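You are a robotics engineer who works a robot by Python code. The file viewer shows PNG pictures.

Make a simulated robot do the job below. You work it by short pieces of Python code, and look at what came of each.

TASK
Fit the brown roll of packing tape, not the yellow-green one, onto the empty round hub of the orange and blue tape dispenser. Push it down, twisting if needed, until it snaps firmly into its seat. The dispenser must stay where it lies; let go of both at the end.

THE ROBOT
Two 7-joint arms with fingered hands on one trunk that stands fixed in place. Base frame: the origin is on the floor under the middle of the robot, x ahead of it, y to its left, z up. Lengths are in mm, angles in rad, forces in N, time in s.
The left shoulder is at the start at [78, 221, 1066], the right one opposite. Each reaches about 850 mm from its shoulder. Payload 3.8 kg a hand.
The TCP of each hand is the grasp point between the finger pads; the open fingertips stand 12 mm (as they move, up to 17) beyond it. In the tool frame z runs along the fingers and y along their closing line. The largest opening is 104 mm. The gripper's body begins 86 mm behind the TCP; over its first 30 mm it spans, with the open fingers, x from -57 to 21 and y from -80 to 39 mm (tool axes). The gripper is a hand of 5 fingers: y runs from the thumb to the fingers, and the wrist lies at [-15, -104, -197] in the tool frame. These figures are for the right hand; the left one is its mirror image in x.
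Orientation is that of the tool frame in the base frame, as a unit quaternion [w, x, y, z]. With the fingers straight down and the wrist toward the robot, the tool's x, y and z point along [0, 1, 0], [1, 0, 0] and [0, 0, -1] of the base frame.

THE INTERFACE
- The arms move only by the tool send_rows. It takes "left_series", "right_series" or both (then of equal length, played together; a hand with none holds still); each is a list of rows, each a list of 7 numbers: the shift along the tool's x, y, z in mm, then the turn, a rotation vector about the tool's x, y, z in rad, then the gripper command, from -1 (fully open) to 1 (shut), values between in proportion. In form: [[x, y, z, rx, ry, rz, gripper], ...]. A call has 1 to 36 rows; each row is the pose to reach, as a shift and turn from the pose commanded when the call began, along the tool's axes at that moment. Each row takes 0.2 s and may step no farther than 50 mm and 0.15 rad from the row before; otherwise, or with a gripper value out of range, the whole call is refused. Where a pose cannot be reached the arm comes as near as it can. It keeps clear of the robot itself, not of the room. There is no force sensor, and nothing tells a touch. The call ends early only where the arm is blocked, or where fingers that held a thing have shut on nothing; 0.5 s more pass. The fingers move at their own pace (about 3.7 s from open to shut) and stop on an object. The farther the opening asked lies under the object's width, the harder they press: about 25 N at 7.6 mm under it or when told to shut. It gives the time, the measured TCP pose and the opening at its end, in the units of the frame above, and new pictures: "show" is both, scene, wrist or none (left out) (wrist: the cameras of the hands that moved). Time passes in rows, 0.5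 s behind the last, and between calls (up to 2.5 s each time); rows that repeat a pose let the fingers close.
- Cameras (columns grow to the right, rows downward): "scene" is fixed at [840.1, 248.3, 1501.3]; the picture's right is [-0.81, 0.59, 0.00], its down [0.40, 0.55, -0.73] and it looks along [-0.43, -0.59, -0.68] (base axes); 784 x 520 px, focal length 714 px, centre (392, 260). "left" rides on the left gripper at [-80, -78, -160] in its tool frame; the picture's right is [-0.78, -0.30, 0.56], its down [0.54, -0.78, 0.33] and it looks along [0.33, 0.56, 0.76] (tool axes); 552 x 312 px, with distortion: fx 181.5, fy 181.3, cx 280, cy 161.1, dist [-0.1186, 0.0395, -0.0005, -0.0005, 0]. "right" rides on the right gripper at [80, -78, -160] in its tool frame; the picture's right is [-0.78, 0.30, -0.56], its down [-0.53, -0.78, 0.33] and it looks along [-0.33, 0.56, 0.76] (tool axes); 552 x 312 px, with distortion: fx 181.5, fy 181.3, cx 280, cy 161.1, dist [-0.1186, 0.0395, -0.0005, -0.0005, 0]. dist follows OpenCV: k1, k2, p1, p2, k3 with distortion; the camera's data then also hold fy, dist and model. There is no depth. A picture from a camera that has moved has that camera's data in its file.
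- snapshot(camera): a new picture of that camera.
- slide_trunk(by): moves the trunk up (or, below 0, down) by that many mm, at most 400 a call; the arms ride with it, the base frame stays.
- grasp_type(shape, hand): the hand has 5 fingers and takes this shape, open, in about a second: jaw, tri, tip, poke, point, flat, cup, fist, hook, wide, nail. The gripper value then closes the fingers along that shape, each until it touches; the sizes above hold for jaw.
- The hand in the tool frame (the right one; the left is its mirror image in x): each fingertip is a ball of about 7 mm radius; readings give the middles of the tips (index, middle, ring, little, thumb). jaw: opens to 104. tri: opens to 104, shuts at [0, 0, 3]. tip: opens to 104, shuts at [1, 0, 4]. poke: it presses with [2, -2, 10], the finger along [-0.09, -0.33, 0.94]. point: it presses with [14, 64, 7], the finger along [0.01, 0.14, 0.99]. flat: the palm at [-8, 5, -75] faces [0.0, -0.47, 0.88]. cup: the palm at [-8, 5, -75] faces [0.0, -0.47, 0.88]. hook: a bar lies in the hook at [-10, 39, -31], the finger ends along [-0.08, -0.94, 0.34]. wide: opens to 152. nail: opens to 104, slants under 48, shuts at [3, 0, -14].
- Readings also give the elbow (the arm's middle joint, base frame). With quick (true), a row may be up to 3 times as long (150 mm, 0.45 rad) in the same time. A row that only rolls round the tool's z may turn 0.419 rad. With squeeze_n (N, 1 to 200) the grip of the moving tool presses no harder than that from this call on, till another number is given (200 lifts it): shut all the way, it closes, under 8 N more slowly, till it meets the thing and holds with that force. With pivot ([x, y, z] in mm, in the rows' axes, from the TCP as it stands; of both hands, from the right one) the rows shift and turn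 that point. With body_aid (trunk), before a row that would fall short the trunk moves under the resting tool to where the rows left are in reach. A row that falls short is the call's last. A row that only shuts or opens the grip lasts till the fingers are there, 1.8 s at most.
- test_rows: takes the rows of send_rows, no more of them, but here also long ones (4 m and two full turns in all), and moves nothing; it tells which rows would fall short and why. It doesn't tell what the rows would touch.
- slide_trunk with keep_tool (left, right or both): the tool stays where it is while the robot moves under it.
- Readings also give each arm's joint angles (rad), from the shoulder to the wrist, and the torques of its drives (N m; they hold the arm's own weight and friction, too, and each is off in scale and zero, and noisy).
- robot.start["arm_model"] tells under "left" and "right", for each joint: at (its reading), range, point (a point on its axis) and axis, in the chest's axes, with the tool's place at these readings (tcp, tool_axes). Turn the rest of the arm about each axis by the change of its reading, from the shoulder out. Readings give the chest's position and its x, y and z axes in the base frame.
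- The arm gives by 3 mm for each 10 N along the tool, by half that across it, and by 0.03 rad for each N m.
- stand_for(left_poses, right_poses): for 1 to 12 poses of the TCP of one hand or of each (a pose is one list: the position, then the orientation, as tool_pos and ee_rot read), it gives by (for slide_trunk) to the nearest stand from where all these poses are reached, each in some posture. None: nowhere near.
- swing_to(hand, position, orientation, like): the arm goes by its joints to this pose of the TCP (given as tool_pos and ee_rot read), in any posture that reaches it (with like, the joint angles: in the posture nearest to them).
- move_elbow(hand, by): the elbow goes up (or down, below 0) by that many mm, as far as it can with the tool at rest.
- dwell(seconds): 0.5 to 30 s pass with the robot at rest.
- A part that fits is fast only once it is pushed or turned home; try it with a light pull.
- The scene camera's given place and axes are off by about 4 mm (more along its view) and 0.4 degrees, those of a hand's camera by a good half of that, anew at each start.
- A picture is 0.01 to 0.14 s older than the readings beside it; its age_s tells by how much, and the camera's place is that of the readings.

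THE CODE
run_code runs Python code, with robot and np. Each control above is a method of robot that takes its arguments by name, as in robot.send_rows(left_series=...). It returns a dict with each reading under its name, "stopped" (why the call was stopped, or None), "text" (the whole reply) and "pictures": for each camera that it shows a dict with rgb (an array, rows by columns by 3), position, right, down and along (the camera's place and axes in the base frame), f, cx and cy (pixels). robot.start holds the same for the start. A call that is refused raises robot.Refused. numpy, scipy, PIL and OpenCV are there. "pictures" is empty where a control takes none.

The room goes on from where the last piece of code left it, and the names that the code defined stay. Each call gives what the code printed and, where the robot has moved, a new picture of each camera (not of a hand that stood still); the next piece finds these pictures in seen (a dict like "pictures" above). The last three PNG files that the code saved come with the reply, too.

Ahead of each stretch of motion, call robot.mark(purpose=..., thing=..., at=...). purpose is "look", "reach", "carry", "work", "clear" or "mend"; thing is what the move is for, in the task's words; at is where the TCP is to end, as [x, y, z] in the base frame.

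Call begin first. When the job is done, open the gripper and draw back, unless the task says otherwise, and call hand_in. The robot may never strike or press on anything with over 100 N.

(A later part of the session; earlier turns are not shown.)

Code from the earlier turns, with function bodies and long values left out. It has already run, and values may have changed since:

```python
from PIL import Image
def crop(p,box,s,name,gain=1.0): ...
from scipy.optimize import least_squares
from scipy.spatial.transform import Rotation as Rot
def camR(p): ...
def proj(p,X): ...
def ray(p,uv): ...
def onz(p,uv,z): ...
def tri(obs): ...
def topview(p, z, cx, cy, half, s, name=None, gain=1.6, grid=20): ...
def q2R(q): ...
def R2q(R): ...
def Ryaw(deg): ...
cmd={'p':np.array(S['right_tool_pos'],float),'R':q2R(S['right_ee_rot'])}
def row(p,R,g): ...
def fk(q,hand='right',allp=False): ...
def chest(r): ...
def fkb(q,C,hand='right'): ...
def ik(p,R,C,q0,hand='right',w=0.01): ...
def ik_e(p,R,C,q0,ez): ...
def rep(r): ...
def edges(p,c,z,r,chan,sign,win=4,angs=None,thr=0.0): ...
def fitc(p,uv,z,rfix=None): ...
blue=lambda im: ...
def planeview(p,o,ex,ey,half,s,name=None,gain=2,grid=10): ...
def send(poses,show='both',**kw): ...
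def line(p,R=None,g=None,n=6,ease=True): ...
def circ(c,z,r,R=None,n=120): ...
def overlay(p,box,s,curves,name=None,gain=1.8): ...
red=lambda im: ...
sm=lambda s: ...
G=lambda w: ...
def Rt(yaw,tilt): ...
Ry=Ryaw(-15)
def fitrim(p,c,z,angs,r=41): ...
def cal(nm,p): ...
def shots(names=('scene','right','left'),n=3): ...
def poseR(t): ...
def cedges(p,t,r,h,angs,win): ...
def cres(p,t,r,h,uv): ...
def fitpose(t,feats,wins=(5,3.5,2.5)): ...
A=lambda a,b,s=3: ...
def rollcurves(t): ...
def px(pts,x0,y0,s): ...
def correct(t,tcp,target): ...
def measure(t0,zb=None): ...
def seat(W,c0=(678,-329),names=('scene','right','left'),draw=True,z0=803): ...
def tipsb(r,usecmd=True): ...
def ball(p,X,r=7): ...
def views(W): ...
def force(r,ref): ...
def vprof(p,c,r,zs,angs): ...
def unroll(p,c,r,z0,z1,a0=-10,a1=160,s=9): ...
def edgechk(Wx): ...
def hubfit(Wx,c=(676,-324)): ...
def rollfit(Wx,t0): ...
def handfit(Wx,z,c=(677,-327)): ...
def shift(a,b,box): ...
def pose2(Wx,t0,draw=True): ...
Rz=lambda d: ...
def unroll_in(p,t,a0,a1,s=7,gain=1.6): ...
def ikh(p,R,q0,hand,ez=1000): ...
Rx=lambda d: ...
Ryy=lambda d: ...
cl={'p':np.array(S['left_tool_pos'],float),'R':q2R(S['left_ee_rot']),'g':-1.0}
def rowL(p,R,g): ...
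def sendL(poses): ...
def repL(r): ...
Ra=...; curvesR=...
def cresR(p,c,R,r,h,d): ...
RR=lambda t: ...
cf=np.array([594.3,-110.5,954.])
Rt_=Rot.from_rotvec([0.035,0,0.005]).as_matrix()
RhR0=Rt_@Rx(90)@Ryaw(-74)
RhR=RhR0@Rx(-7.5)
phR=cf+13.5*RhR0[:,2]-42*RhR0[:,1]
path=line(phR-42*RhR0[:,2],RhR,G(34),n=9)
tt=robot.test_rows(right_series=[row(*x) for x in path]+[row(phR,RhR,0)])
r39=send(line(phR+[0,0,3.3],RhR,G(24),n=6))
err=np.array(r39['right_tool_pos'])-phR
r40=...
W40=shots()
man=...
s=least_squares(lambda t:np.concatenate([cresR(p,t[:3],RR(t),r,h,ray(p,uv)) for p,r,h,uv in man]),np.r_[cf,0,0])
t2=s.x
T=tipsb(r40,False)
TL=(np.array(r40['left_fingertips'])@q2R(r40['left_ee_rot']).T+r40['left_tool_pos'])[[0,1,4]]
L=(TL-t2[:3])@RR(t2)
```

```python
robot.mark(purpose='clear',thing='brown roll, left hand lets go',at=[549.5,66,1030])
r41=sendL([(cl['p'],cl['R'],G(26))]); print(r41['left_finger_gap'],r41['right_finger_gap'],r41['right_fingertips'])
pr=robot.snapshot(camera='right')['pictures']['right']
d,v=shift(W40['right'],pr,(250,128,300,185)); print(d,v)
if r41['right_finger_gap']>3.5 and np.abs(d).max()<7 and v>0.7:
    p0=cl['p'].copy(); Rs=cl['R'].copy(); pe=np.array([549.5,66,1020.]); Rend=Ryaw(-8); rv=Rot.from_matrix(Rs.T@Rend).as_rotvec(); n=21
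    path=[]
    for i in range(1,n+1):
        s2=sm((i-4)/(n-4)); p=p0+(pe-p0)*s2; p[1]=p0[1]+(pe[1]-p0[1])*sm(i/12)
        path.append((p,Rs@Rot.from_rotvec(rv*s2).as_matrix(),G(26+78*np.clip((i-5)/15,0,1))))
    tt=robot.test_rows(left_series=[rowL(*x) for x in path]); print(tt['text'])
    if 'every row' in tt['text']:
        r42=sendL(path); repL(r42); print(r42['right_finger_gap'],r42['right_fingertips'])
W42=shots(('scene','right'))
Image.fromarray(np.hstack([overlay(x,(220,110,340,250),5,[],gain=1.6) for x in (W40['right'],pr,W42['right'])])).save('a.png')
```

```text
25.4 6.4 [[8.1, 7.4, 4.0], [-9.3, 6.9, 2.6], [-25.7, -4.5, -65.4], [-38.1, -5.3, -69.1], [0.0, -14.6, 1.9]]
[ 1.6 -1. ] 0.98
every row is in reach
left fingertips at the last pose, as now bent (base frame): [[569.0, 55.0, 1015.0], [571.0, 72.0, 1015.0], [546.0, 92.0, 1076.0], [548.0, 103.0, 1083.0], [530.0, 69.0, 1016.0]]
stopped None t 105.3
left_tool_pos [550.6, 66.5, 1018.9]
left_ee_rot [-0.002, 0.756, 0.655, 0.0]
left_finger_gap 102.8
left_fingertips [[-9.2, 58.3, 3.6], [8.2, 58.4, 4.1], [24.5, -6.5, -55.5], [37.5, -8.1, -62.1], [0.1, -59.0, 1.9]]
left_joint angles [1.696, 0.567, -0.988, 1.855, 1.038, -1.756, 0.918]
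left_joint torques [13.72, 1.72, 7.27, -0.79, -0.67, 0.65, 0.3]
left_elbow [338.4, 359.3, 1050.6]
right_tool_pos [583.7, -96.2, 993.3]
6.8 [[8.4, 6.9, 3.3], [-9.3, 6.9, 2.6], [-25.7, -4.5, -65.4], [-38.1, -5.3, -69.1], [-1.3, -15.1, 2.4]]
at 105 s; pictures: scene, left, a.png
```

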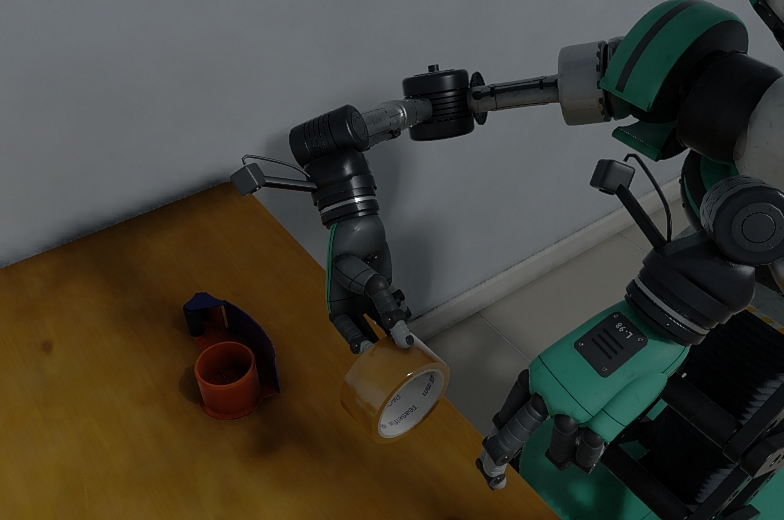

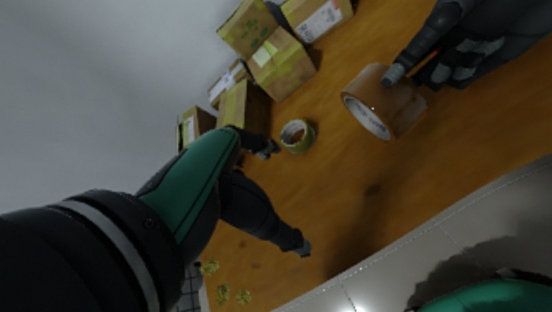

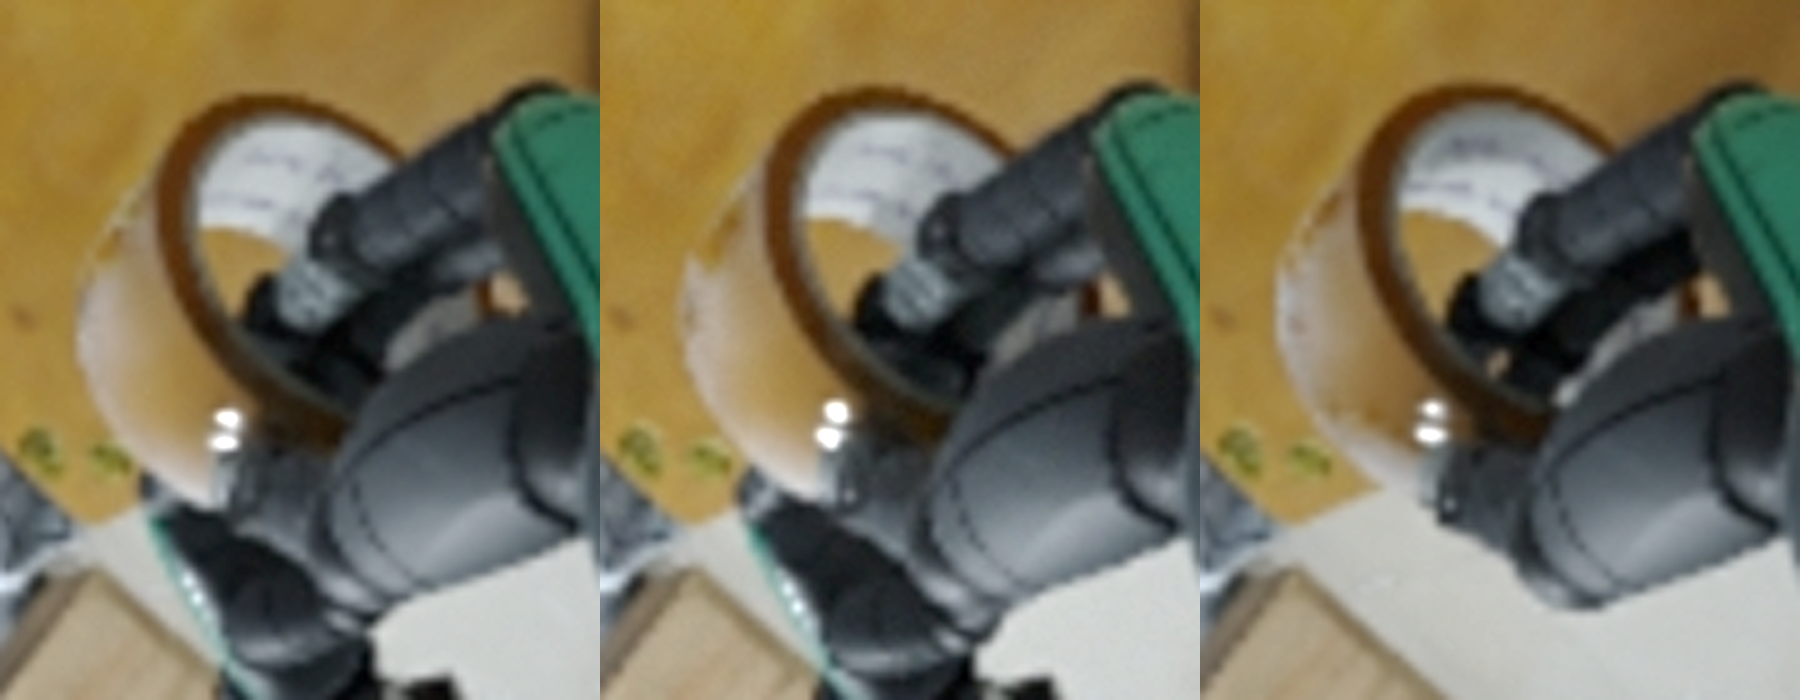

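```python
p=W42['scene']; c=(681,-326)
for it in range(3):
    uv=edges(p,c,809,33,red,1,win=3); h,e=fitc(p,uv,809); c=h[:2]
HUB2=np.r_[c,809]; print(HUB2,h[2],e)
Rp2=Rt(-15,9); p1=np.r_[HUB2[:2]-40*Ry[:2,1],874]
p0=cmd['p'].copy(); Rs=cmd['R'].copy(); rv=Rot.from_matrix(Rs.T@Rp2).as_rotvec(); n=26; print(np.linalg.norm(rv))
path=[(np.r_[p0[:2]+(p1[:2]-p0[:2])*sm(i/24),p0[2]+(p1[2]-p0[2])*sm(i/n)],Rs@Rot.from_rotvec(rv*sm(i/23)).as_matrix(),1.0) for i in range(1,n+1)]
tt=robot.test_rows(right_series=[row(*x) for x in path]); print(tt['text'])
if 'every row' in tt['text']:
    robot.mark(purpose='carry',thing='brown roll of packing tape',at=p1.tolist())
    r43=send(path); rep(r43)
    W43=shots(); t0=np.r_[HUB2[:2],884,0,0]
    hubcurves=[(circ(HUB2,809,33),(255,255,255)),(circ(HUB2,752,42),(255,255,255))]
    overlay(W43['scene'],(150,270,310,430),6,rollcurves(t0)+hubcurves,'a.png');overlay(W43['right'],(200,110,340,250),7,rollcurves(t0)+hubcurves,'b.png');_=overlay(W43['left'],(382,0,552,110),6,rollcurves(t0)+hubcurves,'c.png')
```

```text
[ 680.778 -325.396  809.   ] 33.05212703836447 0.1117923654228008
1.8576615675301247
every row is in reach
right fingertips at the last pose, as now bent (base frame): [[652.0, -308.0, 869.0], [647.0, -326.0, 869.0], [622.0, -335.0, 936.0], [616.0, -346.0, 939.0], [628.0, -312.0, 867.0]]
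stopped None t 111.0
right_tool_pos [642.3, -315.4, 870.8]
right_ee_rot [0.063, 0.792, 0.606, 0.046]
right_finger_gap 6.4
right_fingertips [[8.2, 7.1, 4.3], [-8.5, 8.2, 3.7], [-25.7, -4.5, -65.4], [-38.1, -5.3, -69.1], [-0.7, -14.4, 1.7]]
right_joint angles [1.447, 1.087, -1.166, 1.777, -2.374, 1.204, -2.142]
right_joint torques [13.42, 3.25, 9.31, 1.94, -0.73, -0.6, -0.12]
right_elbow [231.7, -467.3, 1021.9]
chest position [39.7, -0.5, 1074.1]
tool z [ 0.149 -0.044 -0.988]
at 111 s; pictures: scene, right, a.png, b.png, c.png
```

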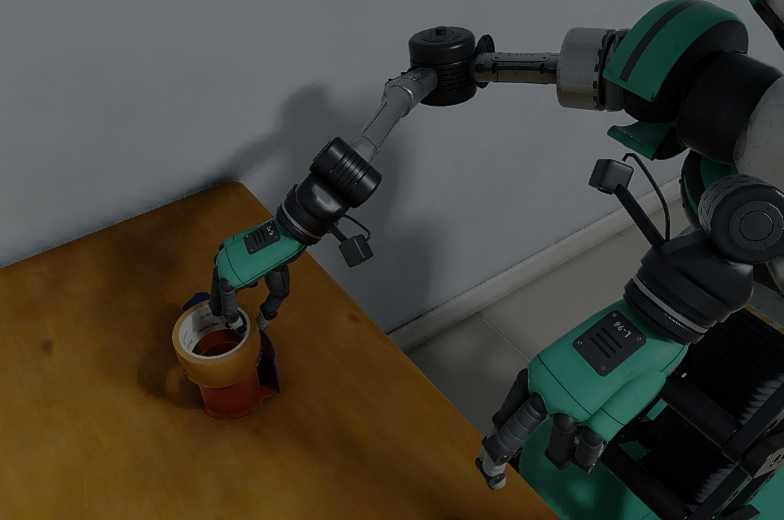

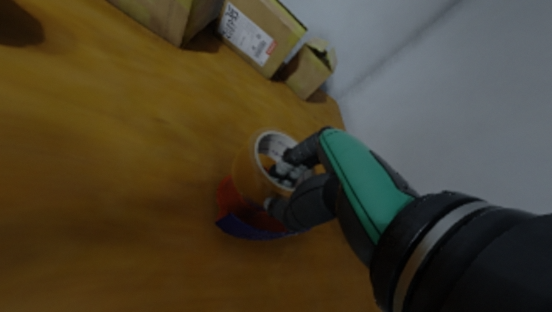

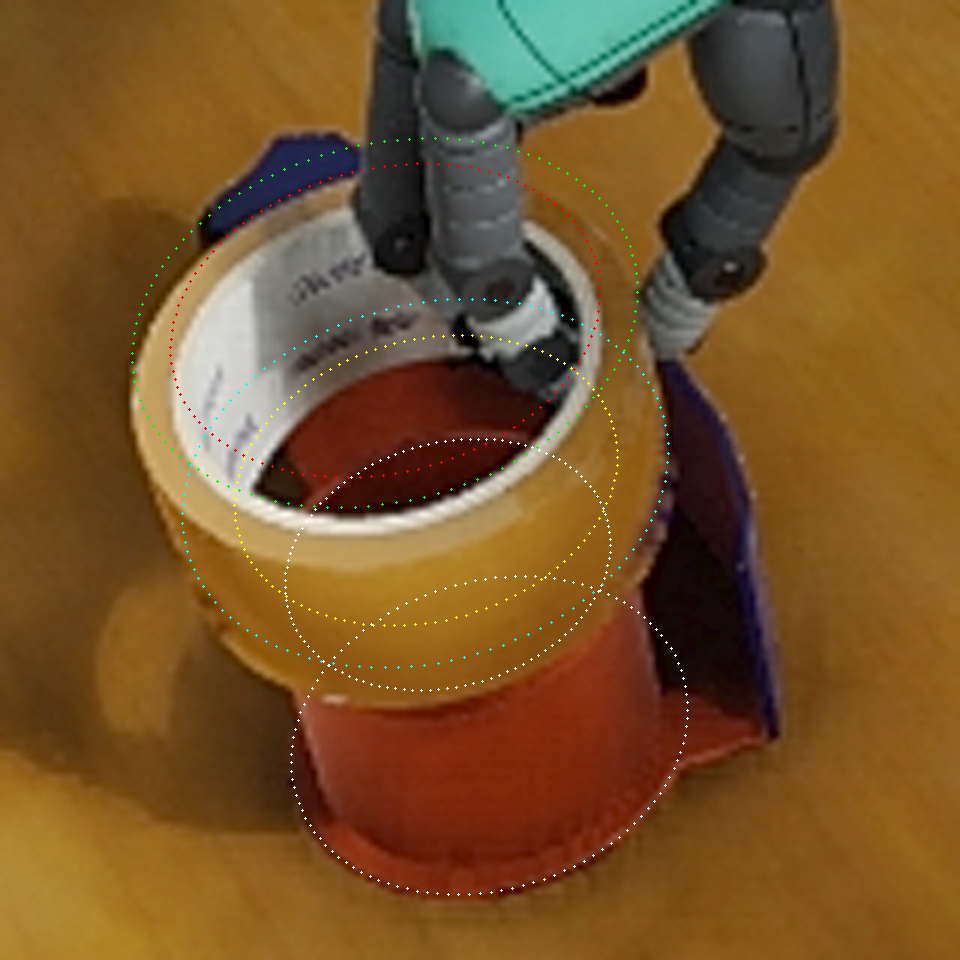

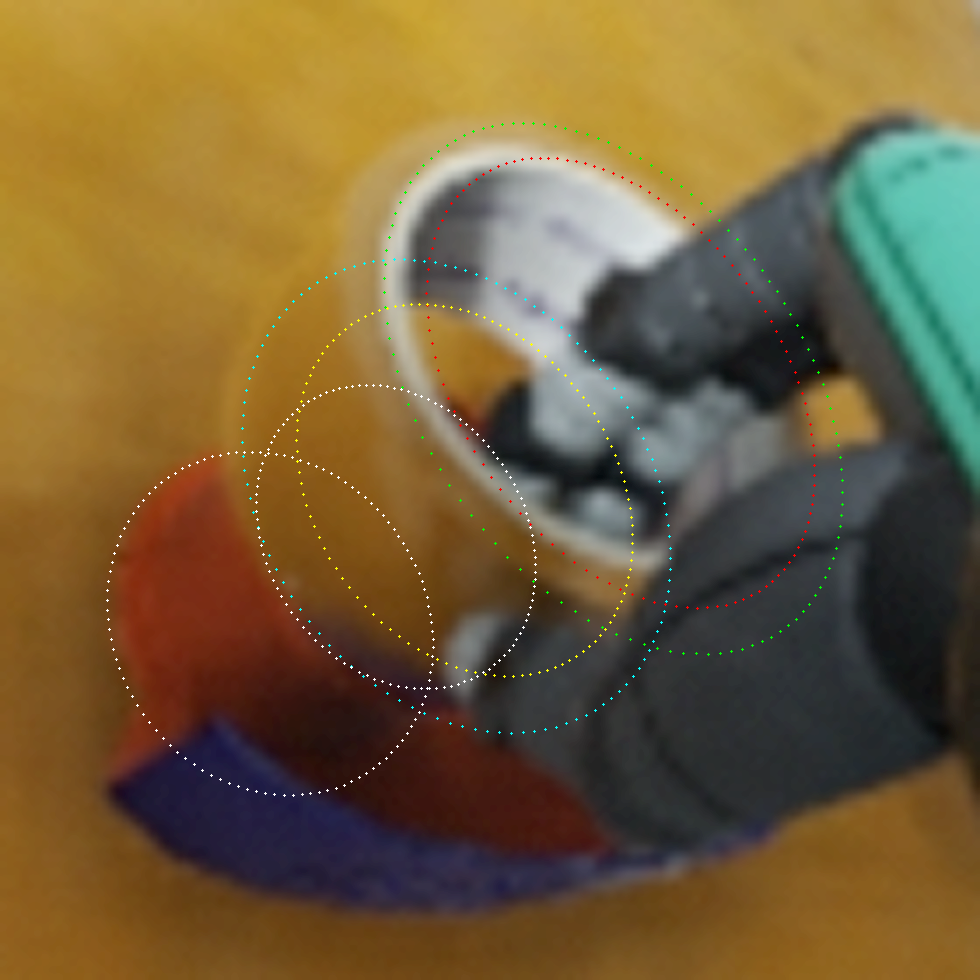

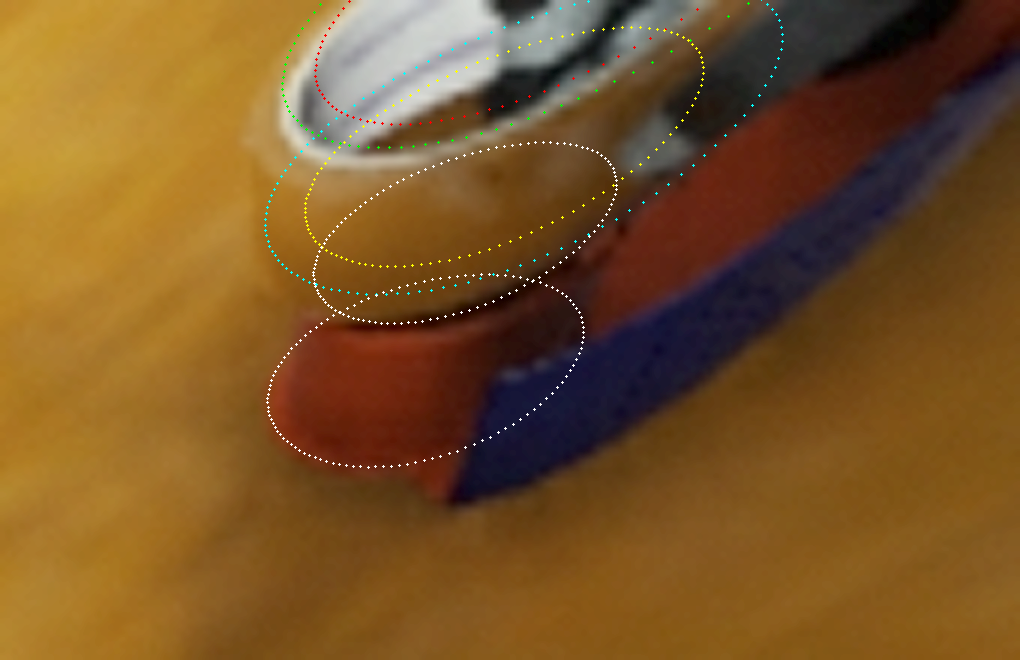

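```python
W=W43
man=[(W['scene'],41,0,px([(171,400),(200,305),(270,240),(345,208),(530,222),(600,320),(570,425),(480,500),(350,536),(220,495)],150,270,6)),
(W['scene'],48.2,-48,px([(295,690),(390,708),(490,690),(590,638),(640,585),(677,490)],150,270,6)),
(W['scene'],38,-48,px([(255,487),(300,415),(370,372),(450,357)],150,270,6)),
(W['right'],41,0,px([(685,230),(520,143),(420,175),(382,275),(420,410),(520,515),(640,568)],200,110,7)),
(W['left'],41,0,px([(325,3),(280,105),(320,160),(400,166),(520,130),(650,55)],382,0,6)),
(W['left'],48.2,-48,px([(340,320),(420,318),(500,295)],382,0,6))]
s=least_squares(lambda t:np.concatenate([cres(p,t,r,h,ray(p,uv)) for p,r,h,uv in man]),t0); t0=s.x; print(t0,s.fun)
def measure(t0,W=None):
    W=shots() if W is None else W
    fs=[(W['scene'],41,0,A(-85,205)),(W['scene'],48.2,-48,A(20,150))]
    fr=[(W['right'],41,0,A(-30,175)),(W['right'],48.2,-48,A(70,120))]
    fl=[(W['left'],41,0,A(20,190)),(W['left'],48.2,-48,A(100,190))]
    for f in (fs,fr,fs+fl):
        t,res=fitpose(t0,f,wins=(2.5,2,2)); print(t,'bottom',t[:3]+poseR(t)@[0,0,-48],res)
    overlay(W['scene'],(150,280,310,430),6,rollcurves(t)+hubcurves,'a.png');overlay(W['right'],(200,110,340,250),7,rollcurves(t)+hubcurves,'b.png');overlay(W['left'],(382,0,552,110),6,rollcurves(t)+hubcurves,'c.png')
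    return t,W
t,_=measure(t0,W)
```

```text
[ 684.175 -317.656  880.715   -0.057    0.012] [ 0.438  0.119  0.044 -0.089  0.046 -0.778 -1.021 -0.527  1.338  1.356 -0.507 -0.285 -0.635  0.028  0.375  1.486 -2.261 -0.321  0.653  0.719  0.961
 -0.11  -1.757 -2.926 -3.005 -3.451 -1.865  5.148 -0.656  0.137  1.576  2.602  2.844  0.777  2.899  3.803]
[ 684.492 -318.848  879.506   -0.058    0.05 ] bottom [ 682.079 -321.618  831.647] [(97, 0.0, 0.14), (43, 0.02, 0.25)]
[ 686.183 -320.758  879.699   -0.059    0.04 ] bottom [ 684.287 -323.576  831.819] [(69, 0.0, 0.2), (17, -0.04, 0.27)]
[ 684.143 -319.739  878.187   -0.066    0.039] bottom [ 682.284 -322.907  830.327] [(97, -0.03, 0.24), (41, -0.02, 0.28), (53, 0.46, 0.51), (28, 0.3, 0.71)]
at 111 s; pictures: a.png, b.png, c.png
```

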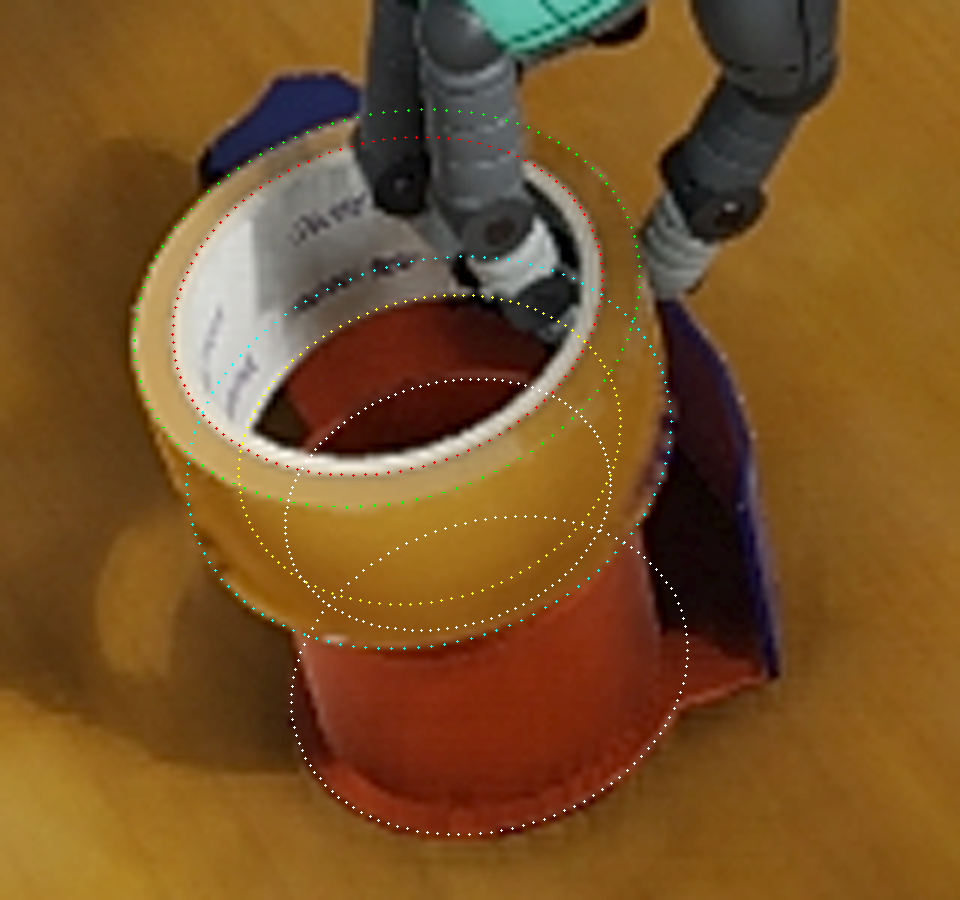

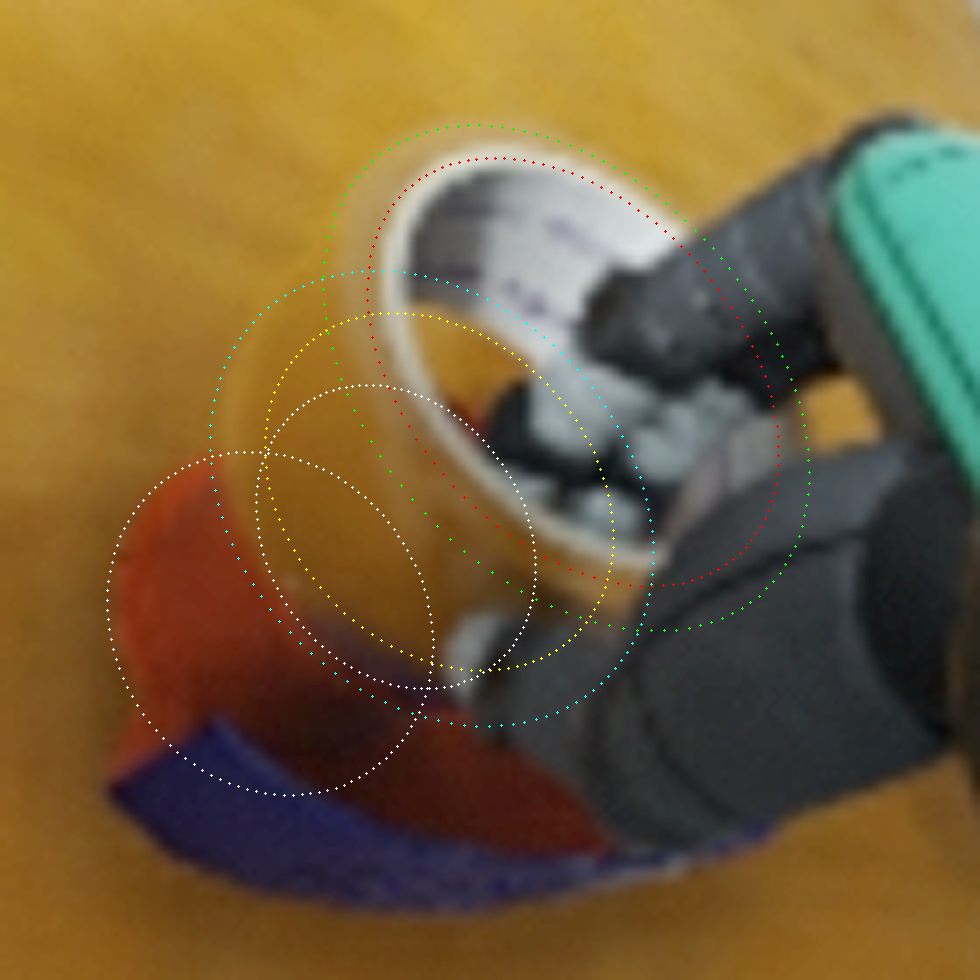

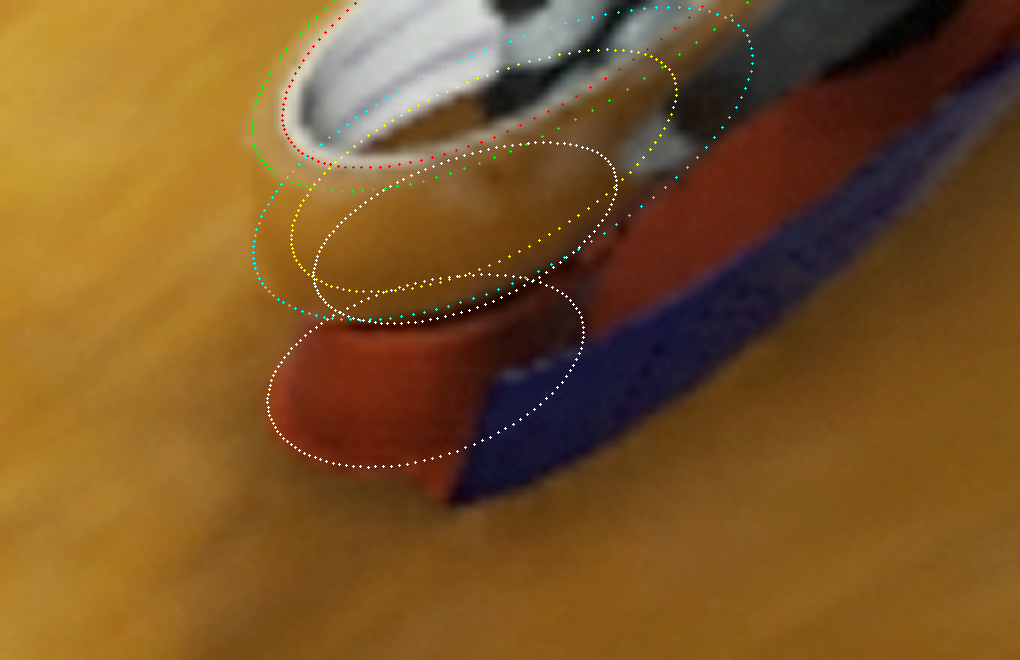

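```python
t=np.array([684.5,-318.8,879.6,-0.058,0.046])
pn,Rn=correct(t,np.array(r43['right_tool_pos']),np.r_[HUB2[:2],814]); print(pn)
robot.mark(purpose='carry',thing='brown roll of packing tape',at=pn.tolist())
r44=send(line(pn,Rn,n=5)); rep(r44)
t,W44=measure(np.r_[HUB2[:2],862,0,0])
```

```text
[ 638.863 -321.079  854.682]
stopped None t 112.4
right_tool_pos [640.4, -321.7, 851.4]
right_ee_rot [0.055, 0.792, 0.603, 0.081]
right_finger_gap 6.4
right_fingertips [[8.2, 7.1, 4.3], [-8.5, 8.2, 3.7], [-25.7, -4.5, -65.4], [-38.1, -5.3, -69.1], [0.5, -13.6, 2.1]]
right_joint angles [1.379, 1.15, -1.164, 1.81, -2.4, 1.08, -2.073]
right_joint torques [12.49, 4.07, 9.48, 1.82, -0.64, -0.73, -0.18]
right_elbow [214.1, -477.7, 1015.1]
chest position [39.7, -0.6, 1074.1]
tool z [ 0.195  0.011 -0.981]
[ 679.997 -326.922  861.313    0.      -0.002] bottom [ 680.108 -326.915  813.313] [(97, 0.02, 0.14), (43, -0.03, 0.28)]
[ 683.643 -328.989  860.776    0.01    -0.013] bottom [ 684.267 -328.487  812.782] [(69, -0.03, 0.16), (17, 0.01, 0.23)]
[ 680.444 -325.455  863.1      0.002    0.005] bottom [ 680.219 -325.348  815.101] [(97, -0.08, 0.19), (44, -0.09, 0.28), (52, -0.46, 0.66), (29, -0.45, 0.82)]
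at 112 s; pictures: scene, right, a.png, b.png, c.png
```

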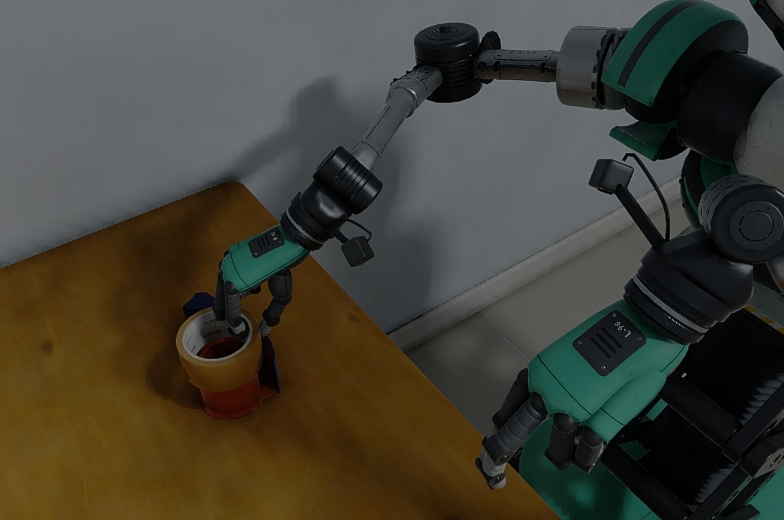

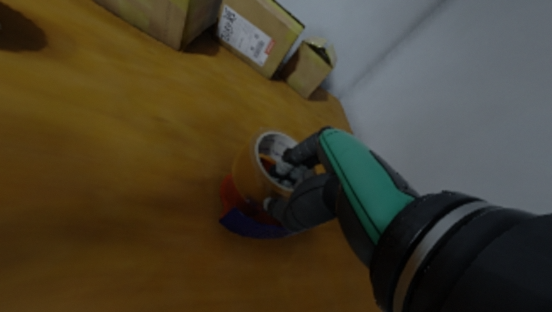

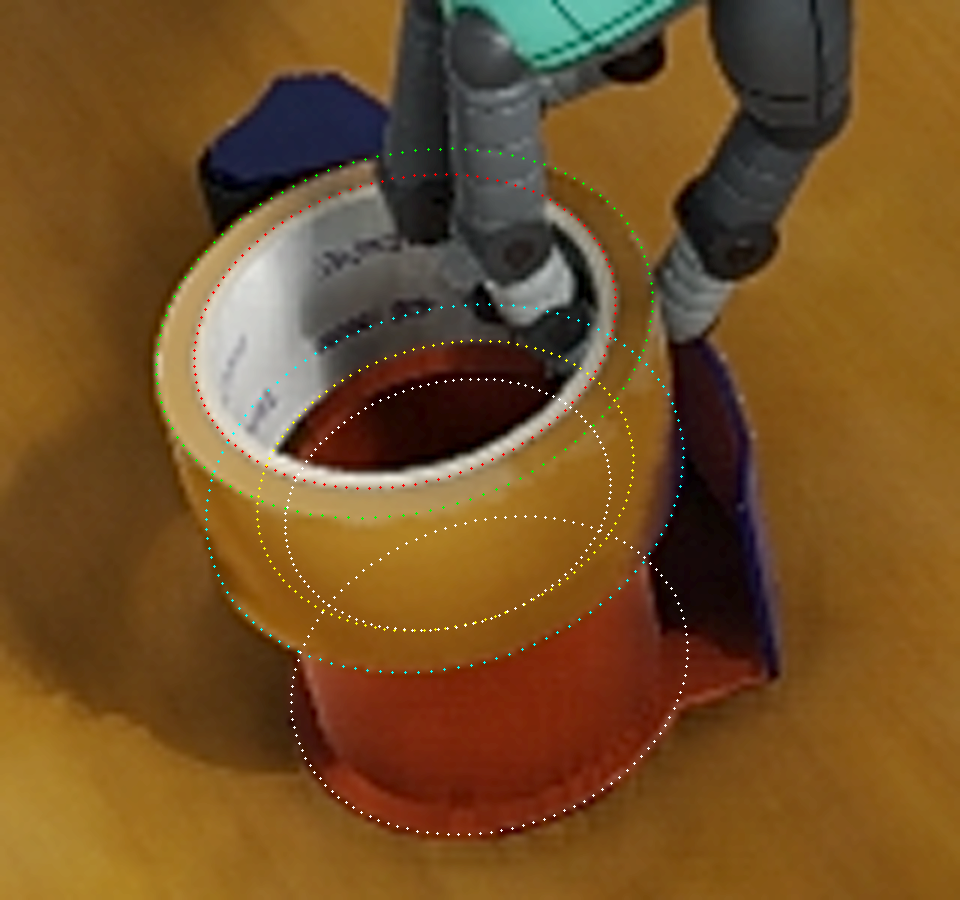

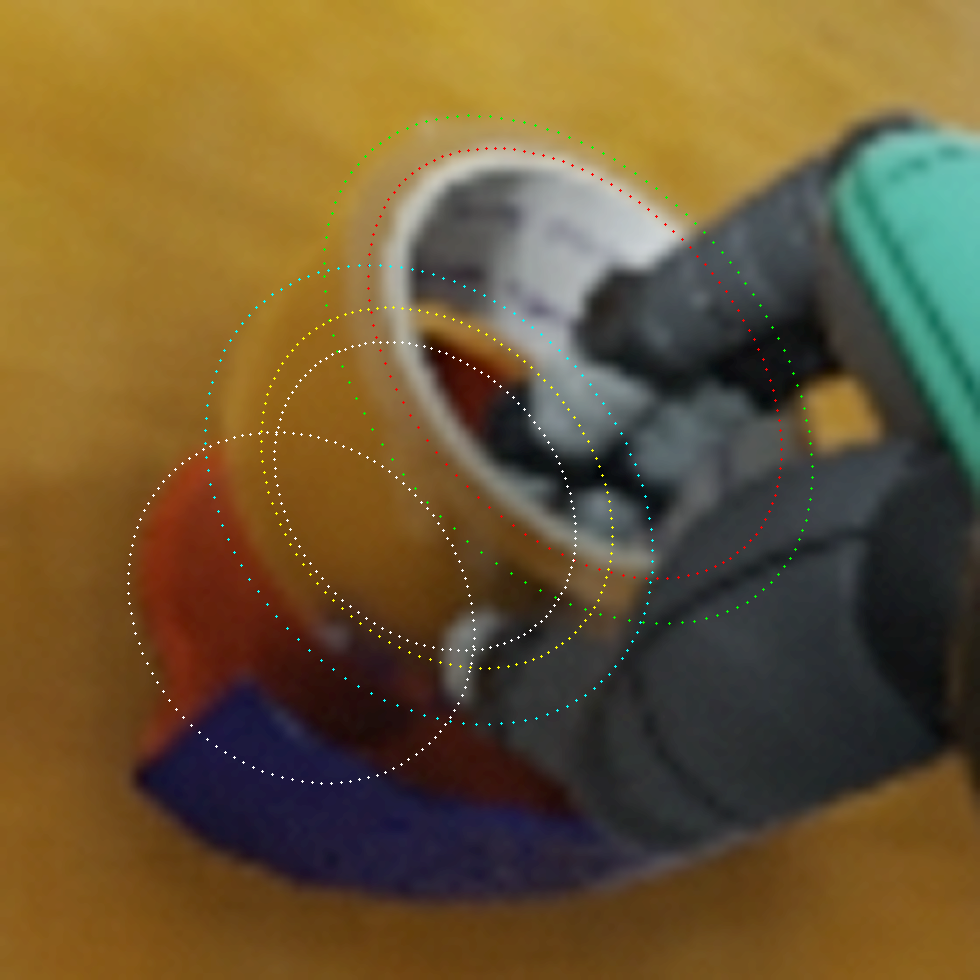

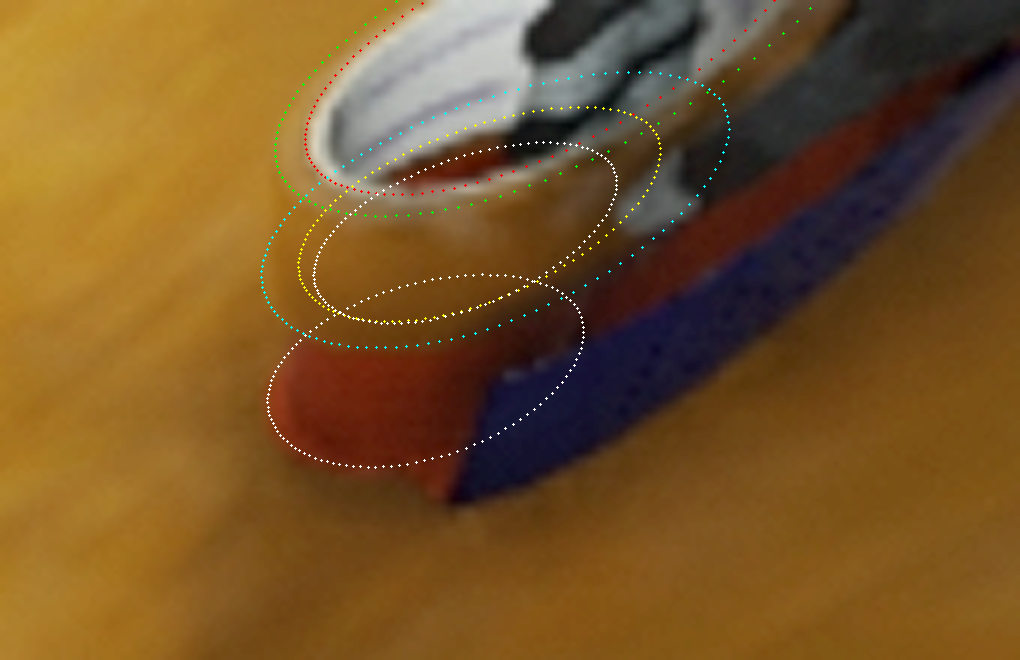

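```python
pn=cmd['p']+[0.6,0.5,-26]
robot.mark(purpose='work',thing='brown roll onto the hub',at=pn.tolist())
p0=cmd['p'].copy()
r45=send([(np.r_[p0[:2]+(pn[:2]-p0[:2])*min(1,i/2),p0[2]-14*i/6],cmd['R'],1.0) for i in range(1,7)]); F,_=force(r45,r44); print(r45['right_tool_pos'],F)
t,W45=measure(np.r_[HUB2[:2],848.5,0,0])
if F[2]>-3 and np.abs(t[3:]).max()<0.06:
    r46=send(line(pn,n=5)); rep(r46); print(force(r46,r44))
    t,W46=measure(np.r_[t[:2],t[2]-12,t[3:]])
```

```text
[639.0, -319.4, 838.7] [-2.319 -0.257  1.002]
[ 678.191 -334.851  840.287    0.026   -0.05 ] bottom [ 680.59  -333.623  792.363] [(90, -0.07, 0.27), (23, 0.05, 0.33)]
[ 669.997 -318.866  862.479   -0.09     0.11 ] bottom [ 664.731 -323.174  814.964] [(65, -0.01, 0.56), (16, -0.1, 0.31)]
[ 679.554 -329.921  845.876    0.026   -0.055] bottom [ 682.195 -328.697  797.965] [(86, -0.28, 0.37), (35, -0.13, 0.48), (57, 0.06, 0.27), (27, 0.24, 0.71)]
stopped None t 115.5
right_tool_pos [640.2, -321.9, 825.4]
right_ee_rot [0.055, 0.792, 0.603, 0.081]
right_finger_gap 7.0
right_fingertips [[8.2, 7.1, 4.3], [-10.1, 6.6, 2.7], [-25.7, -4.5, -65.4], [-38.1, -5.3, -69.1], [-0.3, -15.1, 1.8]]
right_joint angles [1.337, 1.14, -1.183, 1.791, -2.45, 1.033, -2.04]
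right_joint torques [12.42, 3.86, 8.99, 2.21, -0.79, -0.6, -0.13]
right_elbow [214.6, -476.2, 1008.1]
chest position [39.7, -0.5, 1074.1]
tool z [ 0.195  0.011 -0.981]
(array([-0.89,  0.44, -0.07]), array([ 0.181, -0.018, -0.273,  0.093, -0.307,  0.094,  0.054]))
[ 678.934 -331.534  834.384   -0.014   -0.019] bottom [ 679.849 -332.208  786.397] [(92, 0.04, 0.17), (43, -0.08, 0.24)]
[ 676.956 -331.398  834.408   -0.01    -0.067] bottom [ 680.159 -331.882  786.517] [(58, -0.07, 0.5), (15, -0.11, 0.29)]
[ 679.553 -330.275  834.514   -0.005   -0.069] bottom [ 682.86  -330.523  786.629] [(94, -0.21, 0.43), (23, -0.33, 0.54), (57, 0.5, 0.57), (30, 0.1, 0.81)]
at 116 s; pictures: scene, right, a.png, b.png, c.png
```

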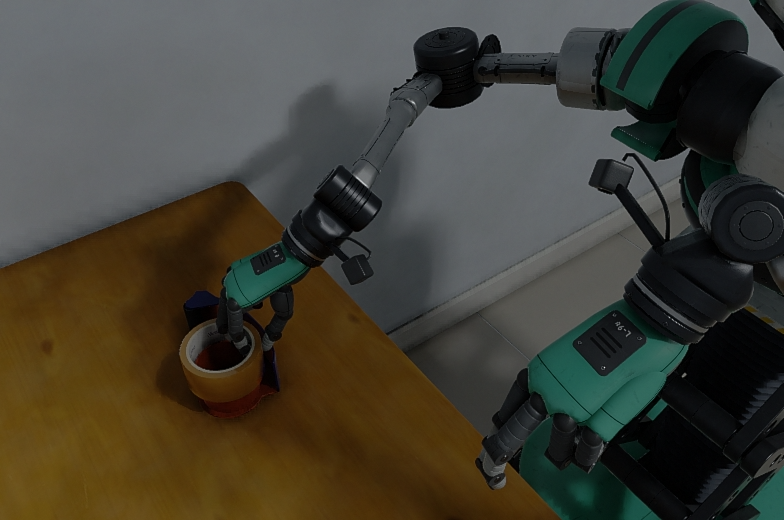

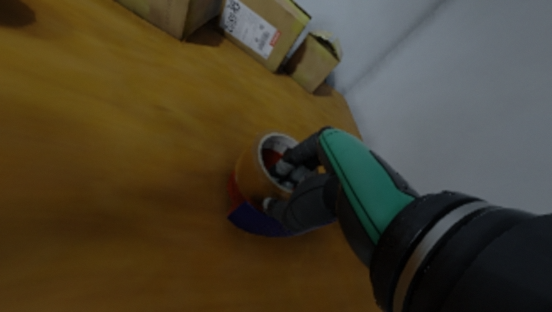

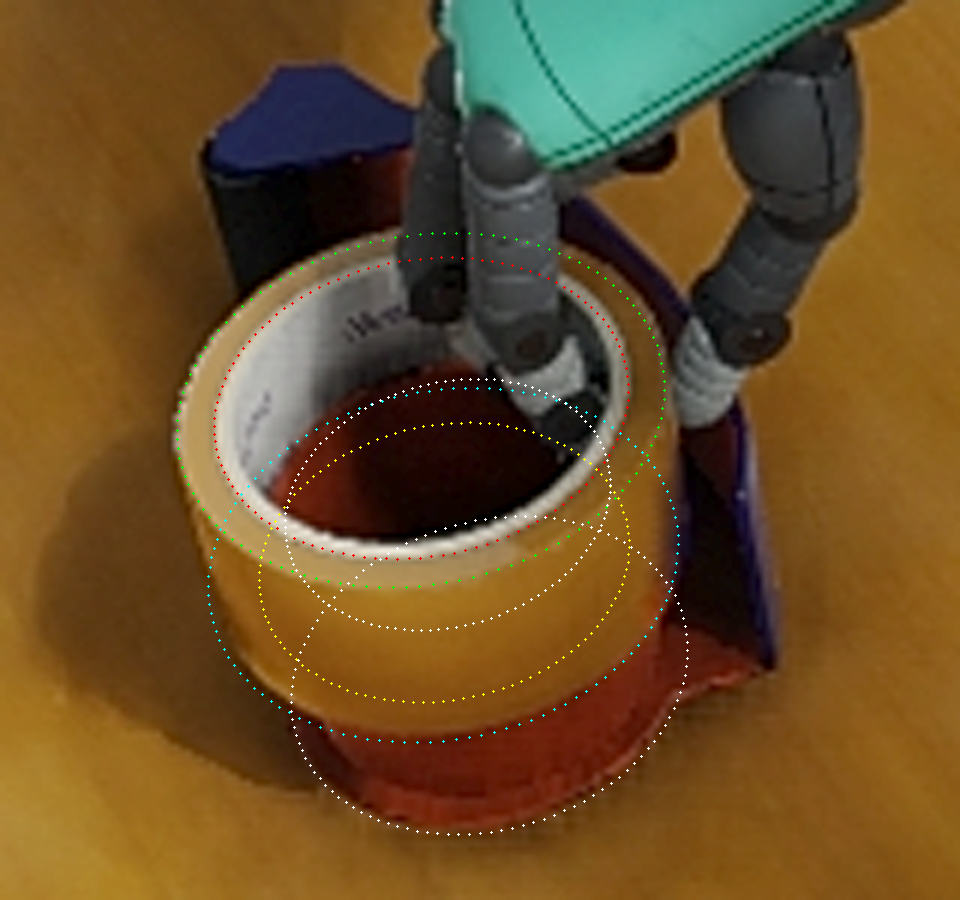

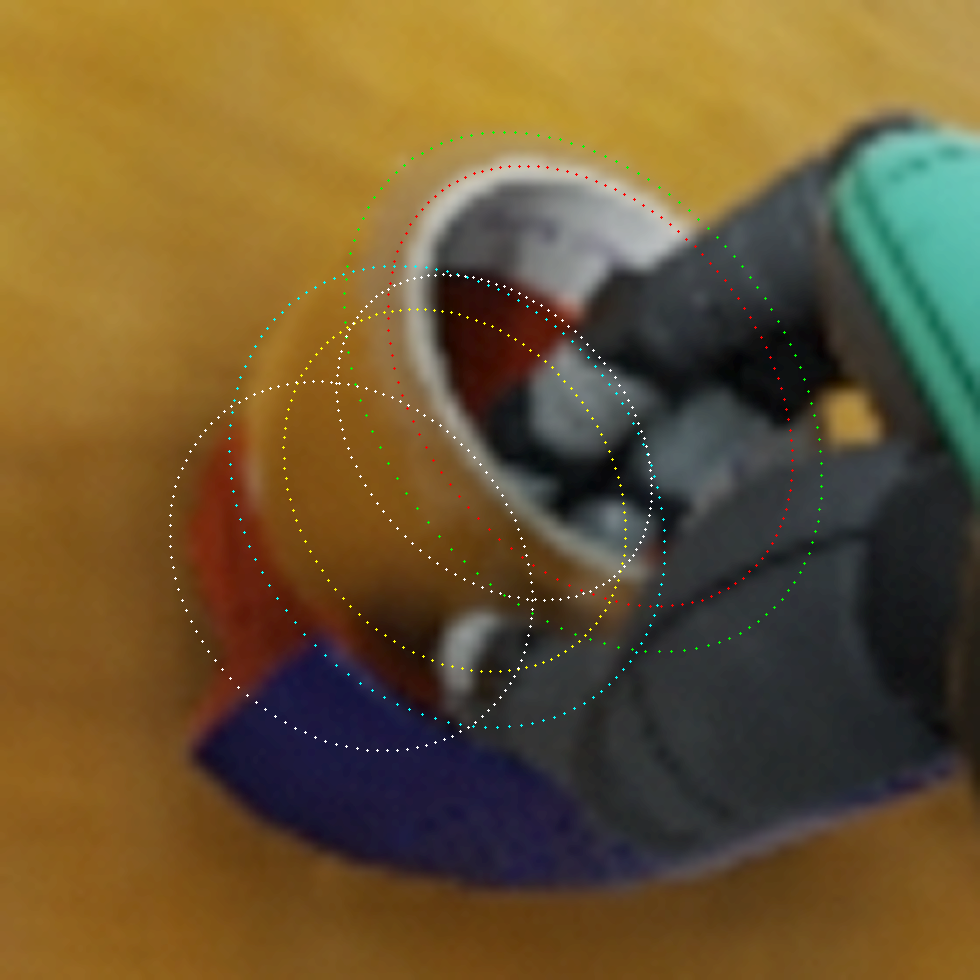

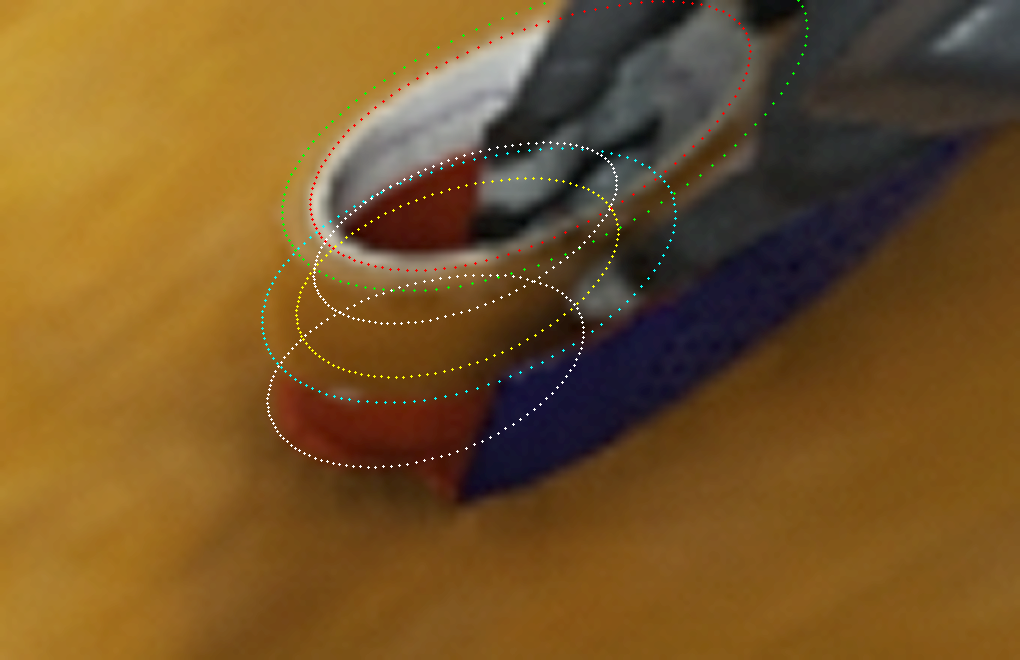

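```python
p0=cmd['p'].copy(); Rs=cmd['R'].copy(); Re=Ryaw(-64); p1=np.array([680,-328,862.])
rv=Rot.from_matrix(Rs.T@Re).as_rotvec()
path=[(p0,Rs,G(22))]; n=16
for i in range(1,n+1):
    sl=sm((i-3)/(n-3)); z=p0[2]+(p1[2]-p0[2])*sm(i/5)
    path.append((np.r_[p0[:2]+(p1[:2]-p0[:2])*sl,z],Rs@Rot.from_rotvec(rv*sl).as_matrix(),G(22+(104-22)*np.clip((i-3)/12,0,1))))
robot.mark(purpose='reach',thing='brown roll of packing tape',at=p1.tolist())
r47=send(path); rep(r47)
W47=shots()
def views(W):
    overlay(W['scene'],(170,315,300,430),8,[],'a.png');overlay(W['right'],(200,120,340,260),7,[],'b.png');overlay(W['left'],(402,0,532,100),8,[],'c.png')
views(W47)
```

```text
stopped None t 120.1
right_tool_pos [680.8, -329.3, 860.1]
right_ee_rot [0.002, 0.975, 0.224, 0.002]
right_finger_gap 97.1
right_fingertips [[8.6, 59.2, 3.1], [-7.4, 58.7, 3.7], [-24.7, -7.4, -54.9], [-35.9, -8.4, -61.8], [0.6, -60.7, 1.8]]
right_joint angles [1.578, 0.651, -1.204, 1.222, -2.482, 1.719, -1.602]
right_joint torques [16.77, 1.43, 6.28, 2.43, -0.77, -0.01, -0.1]
right_elbow [322.2, -377.3, 1018.3]
chest position [39.4, -0.5, 1074.5]
tool z [ 0.005 -0.003 -1.   ]
at 123 s; pictures: scene, right, a.png, b.png, c.png
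```

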